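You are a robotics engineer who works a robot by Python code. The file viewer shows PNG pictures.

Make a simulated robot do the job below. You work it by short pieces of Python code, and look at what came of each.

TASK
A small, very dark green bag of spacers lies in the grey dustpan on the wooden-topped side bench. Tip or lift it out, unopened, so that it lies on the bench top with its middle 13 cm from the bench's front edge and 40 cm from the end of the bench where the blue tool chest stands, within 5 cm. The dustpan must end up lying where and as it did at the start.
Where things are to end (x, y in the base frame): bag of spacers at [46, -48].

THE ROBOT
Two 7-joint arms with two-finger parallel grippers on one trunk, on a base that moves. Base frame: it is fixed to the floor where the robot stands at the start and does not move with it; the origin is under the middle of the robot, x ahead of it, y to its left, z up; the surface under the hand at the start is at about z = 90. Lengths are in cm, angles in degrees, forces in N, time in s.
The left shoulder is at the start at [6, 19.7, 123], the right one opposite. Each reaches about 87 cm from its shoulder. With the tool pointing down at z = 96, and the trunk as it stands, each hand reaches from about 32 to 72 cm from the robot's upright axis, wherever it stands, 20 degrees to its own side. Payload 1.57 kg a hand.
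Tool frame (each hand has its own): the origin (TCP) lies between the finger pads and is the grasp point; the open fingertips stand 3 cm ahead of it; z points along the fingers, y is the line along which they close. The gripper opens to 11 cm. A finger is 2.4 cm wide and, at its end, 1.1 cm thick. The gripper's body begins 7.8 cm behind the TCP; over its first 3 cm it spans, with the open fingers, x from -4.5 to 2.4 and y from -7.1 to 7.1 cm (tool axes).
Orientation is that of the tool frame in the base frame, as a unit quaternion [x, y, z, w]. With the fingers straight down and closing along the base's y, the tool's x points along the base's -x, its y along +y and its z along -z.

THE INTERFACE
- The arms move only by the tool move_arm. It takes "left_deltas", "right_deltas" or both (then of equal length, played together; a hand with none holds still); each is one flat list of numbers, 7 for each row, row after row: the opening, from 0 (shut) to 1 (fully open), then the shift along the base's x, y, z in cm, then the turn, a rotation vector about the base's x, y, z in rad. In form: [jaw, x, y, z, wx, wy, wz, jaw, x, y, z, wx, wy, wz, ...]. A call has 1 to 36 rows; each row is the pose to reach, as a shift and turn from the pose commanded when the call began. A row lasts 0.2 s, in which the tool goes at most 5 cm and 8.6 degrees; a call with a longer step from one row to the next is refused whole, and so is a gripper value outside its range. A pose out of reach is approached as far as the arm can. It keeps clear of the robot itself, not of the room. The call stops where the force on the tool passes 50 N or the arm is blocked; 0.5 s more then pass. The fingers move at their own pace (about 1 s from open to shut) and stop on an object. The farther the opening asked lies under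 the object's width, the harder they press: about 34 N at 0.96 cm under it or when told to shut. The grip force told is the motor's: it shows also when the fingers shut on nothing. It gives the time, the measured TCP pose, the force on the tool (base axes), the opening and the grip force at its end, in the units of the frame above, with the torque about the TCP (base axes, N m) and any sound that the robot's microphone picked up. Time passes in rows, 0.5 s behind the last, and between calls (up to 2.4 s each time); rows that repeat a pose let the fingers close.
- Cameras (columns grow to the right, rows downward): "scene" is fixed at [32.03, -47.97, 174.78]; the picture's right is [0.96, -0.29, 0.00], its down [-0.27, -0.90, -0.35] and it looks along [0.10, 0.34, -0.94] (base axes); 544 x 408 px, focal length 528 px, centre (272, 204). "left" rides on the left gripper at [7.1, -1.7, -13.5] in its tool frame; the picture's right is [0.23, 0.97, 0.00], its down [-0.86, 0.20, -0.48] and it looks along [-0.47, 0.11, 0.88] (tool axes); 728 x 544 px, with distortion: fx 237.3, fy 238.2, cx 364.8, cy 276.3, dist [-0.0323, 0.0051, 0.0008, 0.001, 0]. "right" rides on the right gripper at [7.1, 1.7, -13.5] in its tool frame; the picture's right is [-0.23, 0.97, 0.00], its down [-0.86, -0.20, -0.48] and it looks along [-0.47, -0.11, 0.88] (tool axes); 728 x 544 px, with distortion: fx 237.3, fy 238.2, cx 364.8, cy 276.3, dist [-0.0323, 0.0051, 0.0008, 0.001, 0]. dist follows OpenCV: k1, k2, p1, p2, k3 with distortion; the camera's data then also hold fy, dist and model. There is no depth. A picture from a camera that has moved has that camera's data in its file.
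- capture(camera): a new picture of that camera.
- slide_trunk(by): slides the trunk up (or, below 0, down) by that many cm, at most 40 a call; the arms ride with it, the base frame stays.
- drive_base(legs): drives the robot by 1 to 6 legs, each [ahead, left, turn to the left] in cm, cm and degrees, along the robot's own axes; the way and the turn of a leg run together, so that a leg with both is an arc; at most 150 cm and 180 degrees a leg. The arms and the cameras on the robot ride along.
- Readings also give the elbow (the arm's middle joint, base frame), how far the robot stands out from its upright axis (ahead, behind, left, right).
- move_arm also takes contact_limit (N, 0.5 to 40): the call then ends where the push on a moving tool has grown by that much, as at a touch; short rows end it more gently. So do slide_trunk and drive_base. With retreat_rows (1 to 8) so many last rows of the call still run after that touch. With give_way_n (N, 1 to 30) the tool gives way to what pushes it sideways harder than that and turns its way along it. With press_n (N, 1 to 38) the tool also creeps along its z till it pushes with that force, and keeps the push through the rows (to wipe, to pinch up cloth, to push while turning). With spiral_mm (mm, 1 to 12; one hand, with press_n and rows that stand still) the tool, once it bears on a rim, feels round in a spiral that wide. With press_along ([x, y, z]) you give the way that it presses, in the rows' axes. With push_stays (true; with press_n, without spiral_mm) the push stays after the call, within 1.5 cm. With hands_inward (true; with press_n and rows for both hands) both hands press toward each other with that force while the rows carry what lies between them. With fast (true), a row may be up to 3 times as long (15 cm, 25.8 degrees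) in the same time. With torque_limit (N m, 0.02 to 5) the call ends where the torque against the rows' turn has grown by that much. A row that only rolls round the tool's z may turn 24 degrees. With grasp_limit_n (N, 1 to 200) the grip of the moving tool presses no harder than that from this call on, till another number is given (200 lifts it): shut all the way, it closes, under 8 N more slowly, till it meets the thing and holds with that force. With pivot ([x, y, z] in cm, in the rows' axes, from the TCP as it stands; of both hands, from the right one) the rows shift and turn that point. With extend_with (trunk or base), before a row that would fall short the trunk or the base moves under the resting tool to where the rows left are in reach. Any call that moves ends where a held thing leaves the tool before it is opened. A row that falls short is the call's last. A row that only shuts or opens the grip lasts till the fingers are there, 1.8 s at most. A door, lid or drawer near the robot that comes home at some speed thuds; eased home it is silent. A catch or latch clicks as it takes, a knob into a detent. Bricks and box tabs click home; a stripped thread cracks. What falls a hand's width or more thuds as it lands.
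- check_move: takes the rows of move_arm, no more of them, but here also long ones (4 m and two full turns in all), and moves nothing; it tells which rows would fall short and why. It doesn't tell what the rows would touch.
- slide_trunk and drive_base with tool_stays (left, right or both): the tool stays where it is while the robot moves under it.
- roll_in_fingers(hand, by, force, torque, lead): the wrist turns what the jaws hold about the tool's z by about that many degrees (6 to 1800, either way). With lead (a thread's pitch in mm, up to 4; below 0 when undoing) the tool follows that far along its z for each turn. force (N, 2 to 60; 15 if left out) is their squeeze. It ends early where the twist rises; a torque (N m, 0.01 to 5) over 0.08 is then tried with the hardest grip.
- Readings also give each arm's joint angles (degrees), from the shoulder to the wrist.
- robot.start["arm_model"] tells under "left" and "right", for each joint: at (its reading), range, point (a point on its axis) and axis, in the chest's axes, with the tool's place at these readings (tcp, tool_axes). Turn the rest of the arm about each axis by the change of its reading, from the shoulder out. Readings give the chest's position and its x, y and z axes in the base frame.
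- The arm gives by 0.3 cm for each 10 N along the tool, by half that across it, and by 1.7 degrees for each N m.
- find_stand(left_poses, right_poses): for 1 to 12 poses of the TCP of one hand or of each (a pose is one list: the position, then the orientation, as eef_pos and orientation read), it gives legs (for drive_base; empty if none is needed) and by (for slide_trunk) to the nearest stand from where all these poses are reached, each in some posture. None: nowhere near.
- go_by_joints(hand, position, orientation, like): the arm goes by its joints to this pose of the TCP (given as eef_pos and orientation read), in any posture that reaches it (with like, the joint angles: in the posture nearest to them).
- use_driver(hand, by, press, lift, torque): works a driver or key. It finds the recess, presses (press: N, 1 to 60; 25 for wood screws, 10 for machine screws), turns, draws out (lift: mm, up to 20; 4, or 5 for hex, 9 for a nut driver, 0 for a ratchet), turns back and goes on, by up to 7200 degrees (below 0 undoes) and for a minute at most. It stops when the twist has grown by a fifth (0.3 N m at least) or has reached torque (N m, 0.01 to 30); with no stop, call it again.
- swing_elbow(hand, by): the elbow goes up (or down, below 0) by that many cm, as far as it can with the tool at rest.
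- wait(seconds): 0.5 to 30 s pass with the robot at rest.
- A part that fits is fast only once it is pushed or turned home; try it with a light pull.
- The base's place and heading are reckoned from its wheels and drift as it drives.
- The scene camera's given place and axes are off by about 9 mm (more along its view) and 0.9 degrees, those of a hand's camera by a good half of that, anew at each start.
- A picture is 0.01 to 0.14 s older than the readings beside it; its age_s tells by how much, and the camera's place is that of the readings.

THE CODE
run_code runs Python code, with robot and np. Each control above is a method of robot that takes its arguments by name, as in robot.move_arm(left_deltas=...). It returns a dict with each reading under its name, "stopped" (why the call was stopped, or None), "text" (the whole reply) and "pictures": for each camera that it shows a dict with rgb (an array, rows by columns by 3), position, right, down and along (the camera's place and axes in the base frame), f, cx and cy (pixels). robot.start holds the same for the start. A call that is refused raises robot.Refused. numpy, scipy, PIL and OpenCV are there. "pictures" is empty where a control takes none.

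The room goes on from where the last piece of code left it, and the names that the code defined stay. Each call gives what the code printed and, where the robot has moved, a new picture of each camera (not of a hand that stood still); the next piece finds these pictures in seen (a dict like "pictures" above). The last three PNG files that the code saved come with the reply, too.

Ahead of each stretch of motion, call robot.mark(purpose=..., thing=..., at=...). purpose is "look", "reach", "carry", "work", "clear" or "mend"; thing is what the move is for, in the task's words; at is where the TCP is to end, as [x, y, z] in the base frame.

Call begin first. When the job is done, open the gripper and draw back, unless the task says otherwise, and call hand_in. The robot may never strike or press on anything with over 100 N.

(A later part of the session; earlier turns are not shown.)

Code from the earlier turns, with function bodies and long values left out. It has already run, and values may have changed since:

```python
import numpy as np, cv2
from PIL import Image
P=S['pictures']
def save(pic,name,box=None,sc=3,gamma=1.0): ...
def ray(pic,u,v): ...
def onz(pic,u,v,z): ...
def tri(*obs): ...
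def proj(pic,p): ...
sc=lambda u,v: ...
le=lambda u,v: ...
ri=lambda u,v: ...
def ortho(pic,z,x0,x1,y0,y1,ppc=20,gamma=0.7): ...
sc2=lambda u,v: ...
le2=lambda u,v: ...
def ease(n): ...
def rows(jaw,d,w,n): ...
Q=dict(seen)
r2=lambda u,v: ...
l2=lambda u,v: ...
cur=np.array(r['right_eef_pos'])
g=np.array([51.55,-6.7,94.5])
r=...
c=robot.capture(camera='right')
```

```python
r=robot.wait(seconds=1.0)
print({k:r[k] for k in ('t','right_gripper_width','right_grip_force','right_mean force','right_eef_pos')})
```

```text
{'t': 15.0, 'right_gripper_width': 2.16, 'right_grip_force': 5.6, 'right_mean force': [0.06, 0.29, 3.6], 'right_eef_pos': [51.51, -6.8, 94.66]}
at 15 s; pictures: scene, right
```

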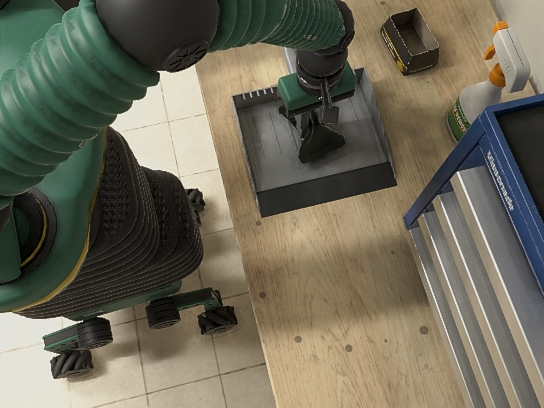

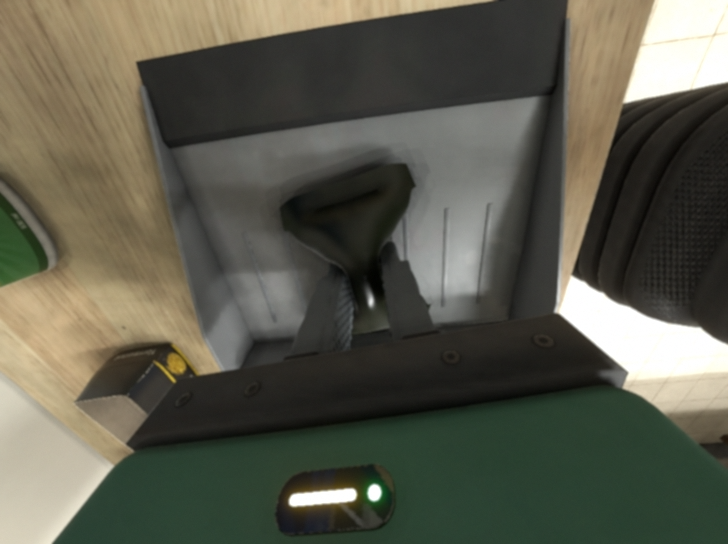

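```python
cur=np.array(r['right_eef_pos'])
R_=[]
n=7
for i in range(1,n+1):
    t=i/n;s=t*t*(3-2*t)
    R_+=[0,-0.4*s,-5.0*s,5.5*s,0,0,0]
robot.mark(purpose='carry',thing='bag of spacers',at=(cur+[-0.4,-5,5.5]).tolist())
r=robot.move_arm(right_deltas=R_)
print({k:r[k] for k in ('t','stopped','right_gripper_width','right_grip_force','right_ft_force','right_eef_pos')})
```

```text
{'t': 17.0, 'stopped': None, 'right_gripper_width': 1.28, 'right_grip_force': 9.3, 'right_ft_force': [0.6, 0.6, -0.3], 'right_eef_pos': [51.22, -11.7, 99.91]}
at 17 s; pictures: scene, right
```

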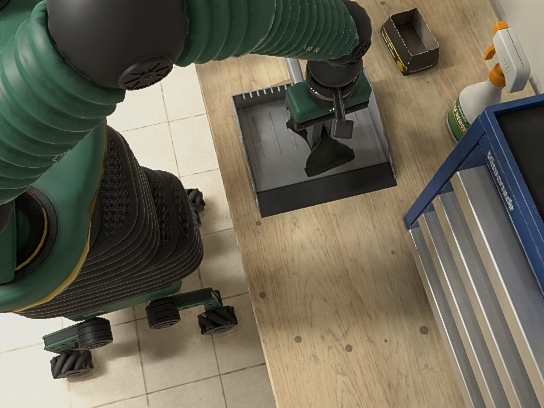

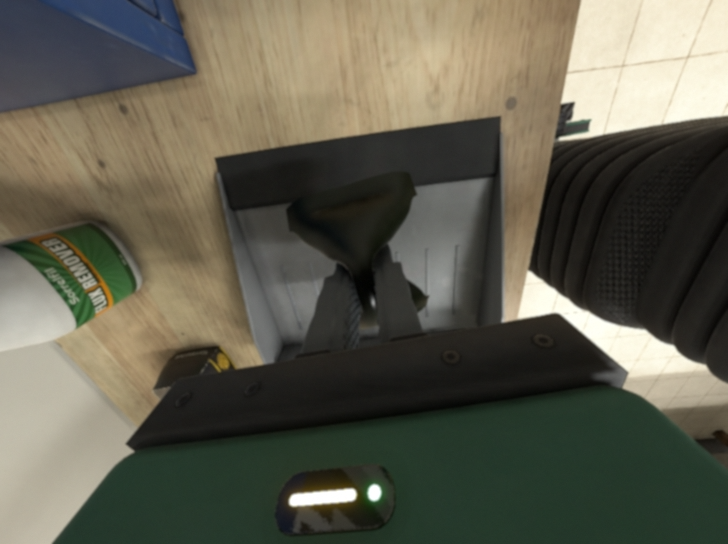

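```python
cur=np.array(r['right_eef_pos']);tgt=np.array([45.9,-47.9,96.2])
n=16;R_=[]
sm=lambda t:(lambda u:u*u*(3-2*u))(min(1,max(0,t)))
for i in range(1,n+1):
    t=i/n
    R_+=[0,(tgt[0]-cur[0])*sm(t/0.75),(tgt[1]-cur[1])*sm(t/0.92),(tgt[2]-cur[2])*sm((t-0.55)/0.45),0,0,np.radians(-5)*sm(t)]
R_=[float(x) for x in R_]
robot.mark(purpose='carry',thing='bag of spacers',at=[45.9,-47.9,94.0])
r=robot.move_arm(right_deltas=R_)
K=('t','stopped','right_gripper_width','right_grip_force','right_ft_force','right_eef_pos')
print({k:r[k] for k in K})
if r['stopped'] is None:
    cur=np.array(r['right_eef_pos'])
    r=robot.move_arm(right_deltas=rows(0,[0,0,93.9-cur[2]],[0,0,0],5),contact_limit=2.5)
    print({k:r[k] for k in K})
```

```text
{'t': 21.3, 'stopped': None, 'right_gripper_width': 1.23, 'right_grip_force': 10.1, 'right_ft_force': [-0.4, -0.3, -0.4], 'right_eef_pos': [46.04, -48.17, 96.22]}
{'t': 22.8, 'stopped': "stopped in row 4 (right hand): the force on the tool changed by as much as was asked; the commanded pose now lies on the row's line, as far along as the tool got", 'right_gripper_width': 1.27, 'right_grip_force': 11.2, 'right_ft_force': [-0.4, -1.2, 1.8], 'right_eef_pos': [45.8, -47.99, 95.15]}
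at 23 s; pictures: scene, right
```

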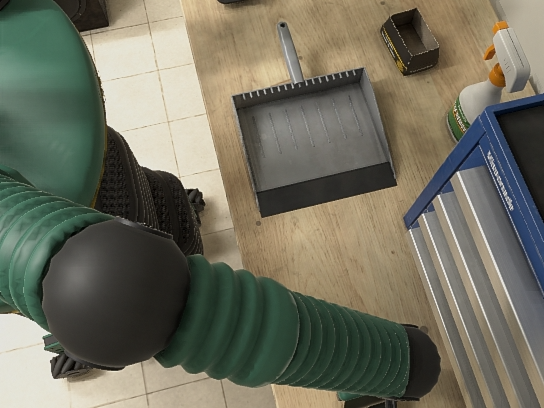

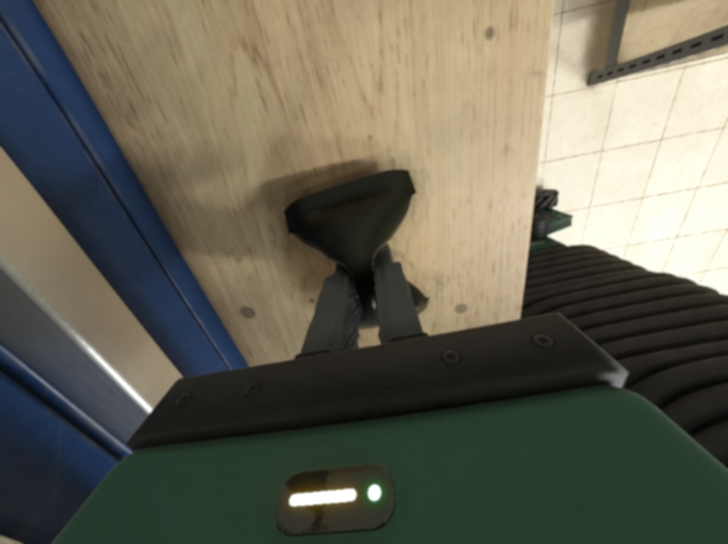

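```python
cur=np.array(r['right_eef_pos']);end=np.array([38,-44,109.])
robot.mark(purpose='clear',thing='bag of spacers',at=end.tolist())
R_=[0.9,0,0,0,0,0,0]
r=robot.move_arm(right_deltas=R_)
print({k:r[k] for k in K})
if r['right_gripper_width']>8.5:
    n=9;R_=[]
    for i in range(1,n+1):
        t=i/n;s=sm((t-0.35)/0.65)
        R_+=[1,(end[0]-cur[0])*s,(end[1]-cur[1])*s,(end[2]-cur[2])*sm(t/0.9),0,0,0]
    r=robot.move_arm(right_deltas=[float(x) for x in R_])
    print({k:r[k] for k in K})
```

```text
{'t': 24.1, 'stopped': None, 'right_gripper_width': 9.86, 'right_grip_force': 0.0, 'right_ft_force': [0.0, -0.8, 0.7], 'right_eef_pos': [45.9, -48.04, 95.08]}
{'t': 26.3, 'stopped': None, 'right_gripper_width': 10.96, 'right_grip_force': 0.0, 'right_ft_force': [-0.6, 0.2, 0.1], 'right_eef_pos': [38.08, -44.0, 108.84]}
at 26 s; pictures: scene, right
```

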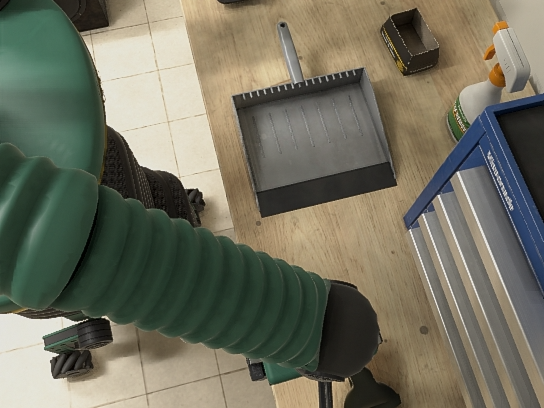

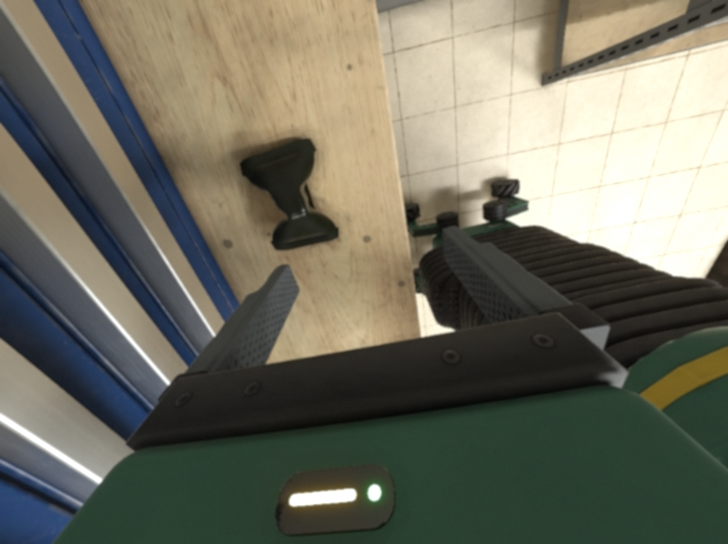

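```python
F=dict(seen)
save(F['right'],'a.png',(210,110,380,280),6,0.5)
Image.fromarray(ortho(F['right'],92.3,28,62,-64,-34,25,0.55)).save('b.png')
cs=[onz(F['right'],u,v,92.3) for u,v in [(241,163),(311,139),(338,235),(274,249)]]
print(np.round(cs,1),np.mean(cs,0))
print('edge',[onz(F['right'],u,v,90.3).round(1) for u,v in [(377,10),(402,190),(419,330)]])
print('end',[onz(P['right'],u,v,90.3).round(1) for u,v in [(50,266),(155,386)]])
a=P['scene']['rgb'][0:230,210:460];b=F['scene']['rgb'][0:230,210:460]
d=np.clip(np.abs(a.astype(int)-b)*3,0,255).astype(np.uint8)
Image.fromarray(cv2.resize(np.hstack([a,b,d]),None,fx=2,fy=2)).save('c.png')
```

```text
[[ 50.4 -53.4  92.3]
 [ 41.7 -53.6  92.3]
 [ 42.  -42.2  92.3]
 [ 51.1 -42.5  92.3]] [ 46.30542854 -47.9155917   92.3       ]
edge [array([ 32. , -62.7,  90.3]), array([ 32.6, -45.4,  90.3]), array([ 33.8, -21.5,  90.3])]
end [array([ 31.7, -87.3,  90.3]), array([ 60.4, -89.1,  90.3])]
at 26 s; pictures: a.png, b.png, c.png
```

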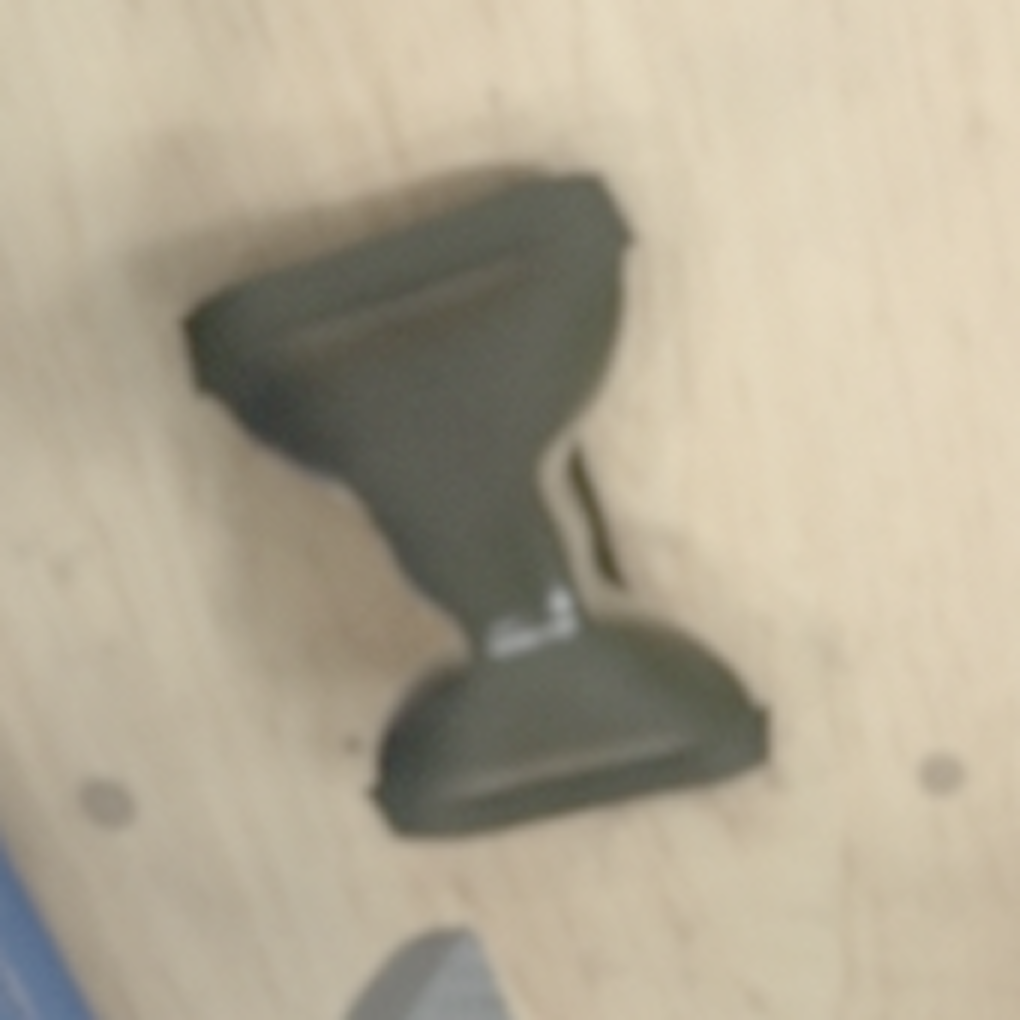

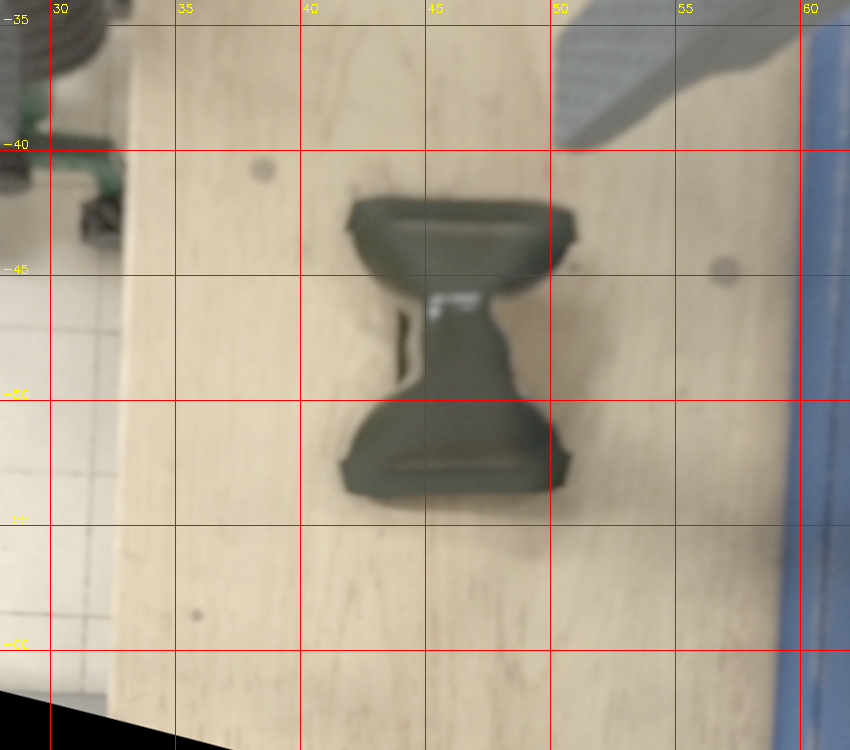

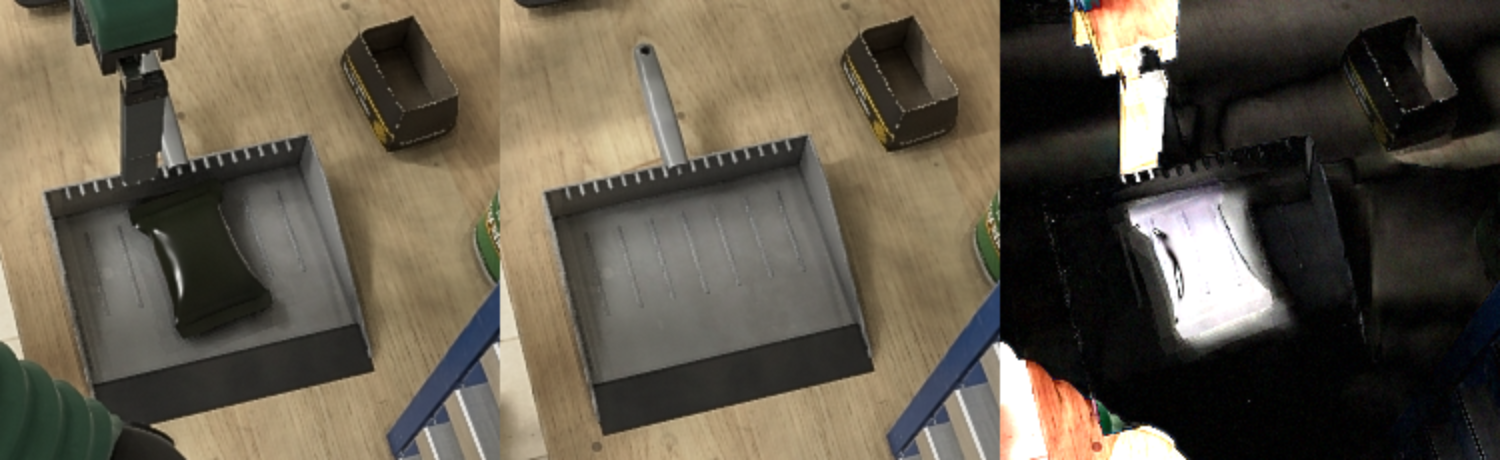

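```python
ims=[robot.capture(camera='right')['pictures']['right']['rgb'].astype(float) for _ in range(5)]
m=dict(F['right']);m['rgb']=np.mean(ims,0)
save(m,'a.png',(270,165,335,235),14,0.5)
print(m['rgb'][194:204,306:314].round().astype(int)[::3], m['rgb'][180,285], m['rgb'][200,295])
s=robot.capture(camera='scene')['pictures']['scene']
save(s,'b.png',(320,330,420,408),9,0.55)
l=robot.capture(camera='left')['pictures']['left']
print(proj(l,[46,-48,92]))
save(l,'c.png',(0,90,120,230),7,0.55)
```

```text
[[[ 62  55  40]
  [ 42  37  23]
  [ 33  28  15]
  [ 49  42  27]
  [ 80  71  52]
  [111  98  75]
  [129 114  88]
  [139 122  93]]

 [[ 91  82  65]
  [ 72  65  49]
  [ 46  41  27]
  [ 34  29  16]
  [ 48  40  26]
  [ 77  66  49]
  [102  88  67]
  [116 101  77]]

 [[ 95  86  68]
  [ 85  77  60]
  [ 60  54  39]
  [ 36  31  19]
  [ 31  26  14]
  [ 50  42  28]
  [ 77  65  49]
  [100  86  66]]

 [[ 87  79  63]
  [ 86  78  62]
  [ 67  61  46]
  [ 43  38  25]
  [ 26  22  11]
  [ 28  23  12]
  [ 51  43  29]
  [ 80  68  51]]] [30.8 30.8 25. ] [27.8 29.  21.4]
[-157.30064083  125.2499294 ]
at 26 s; pictures: a.png, b.png, c.png
```

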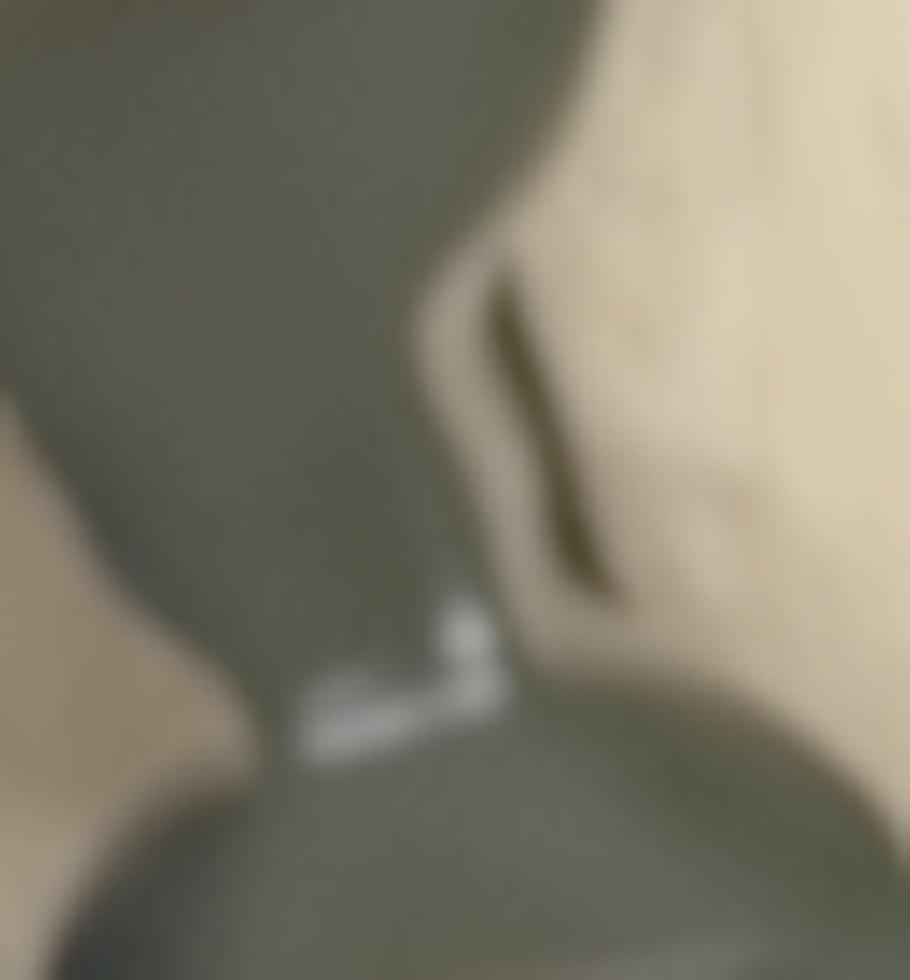

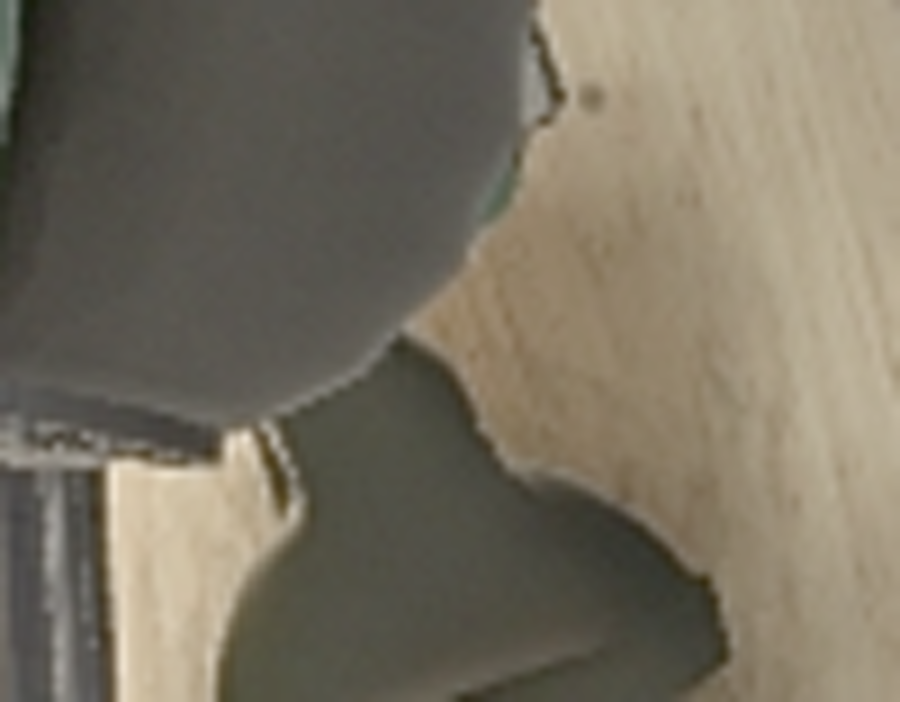

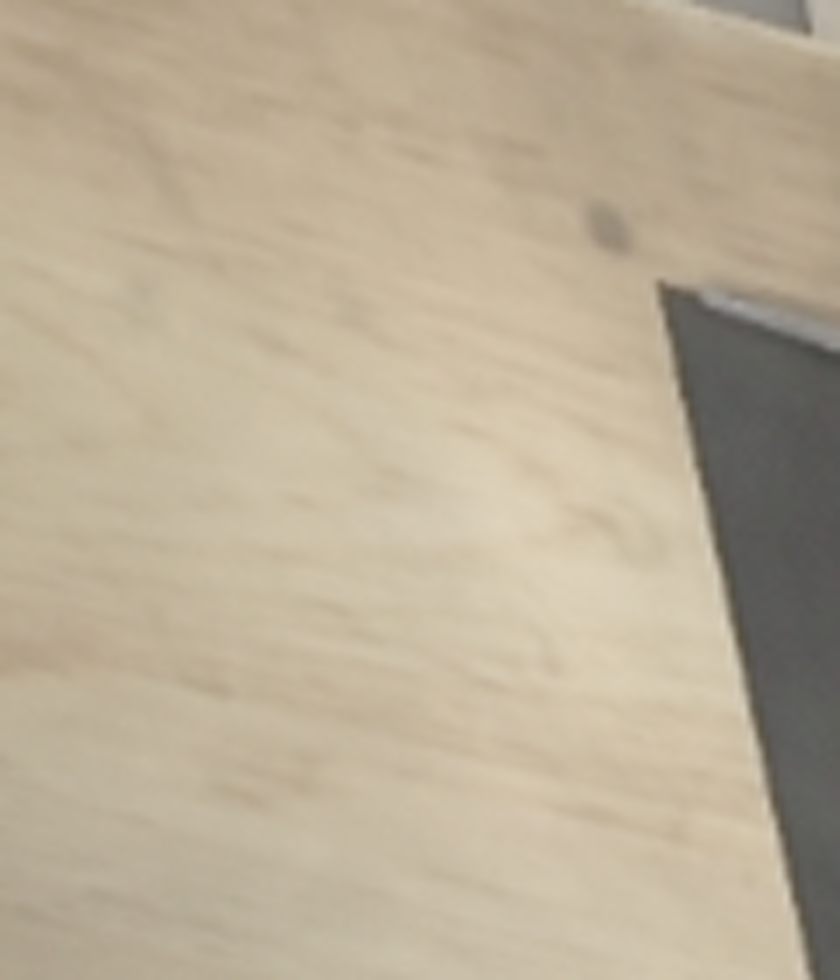

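Request:
hand_in()

```text
Handed in.
```

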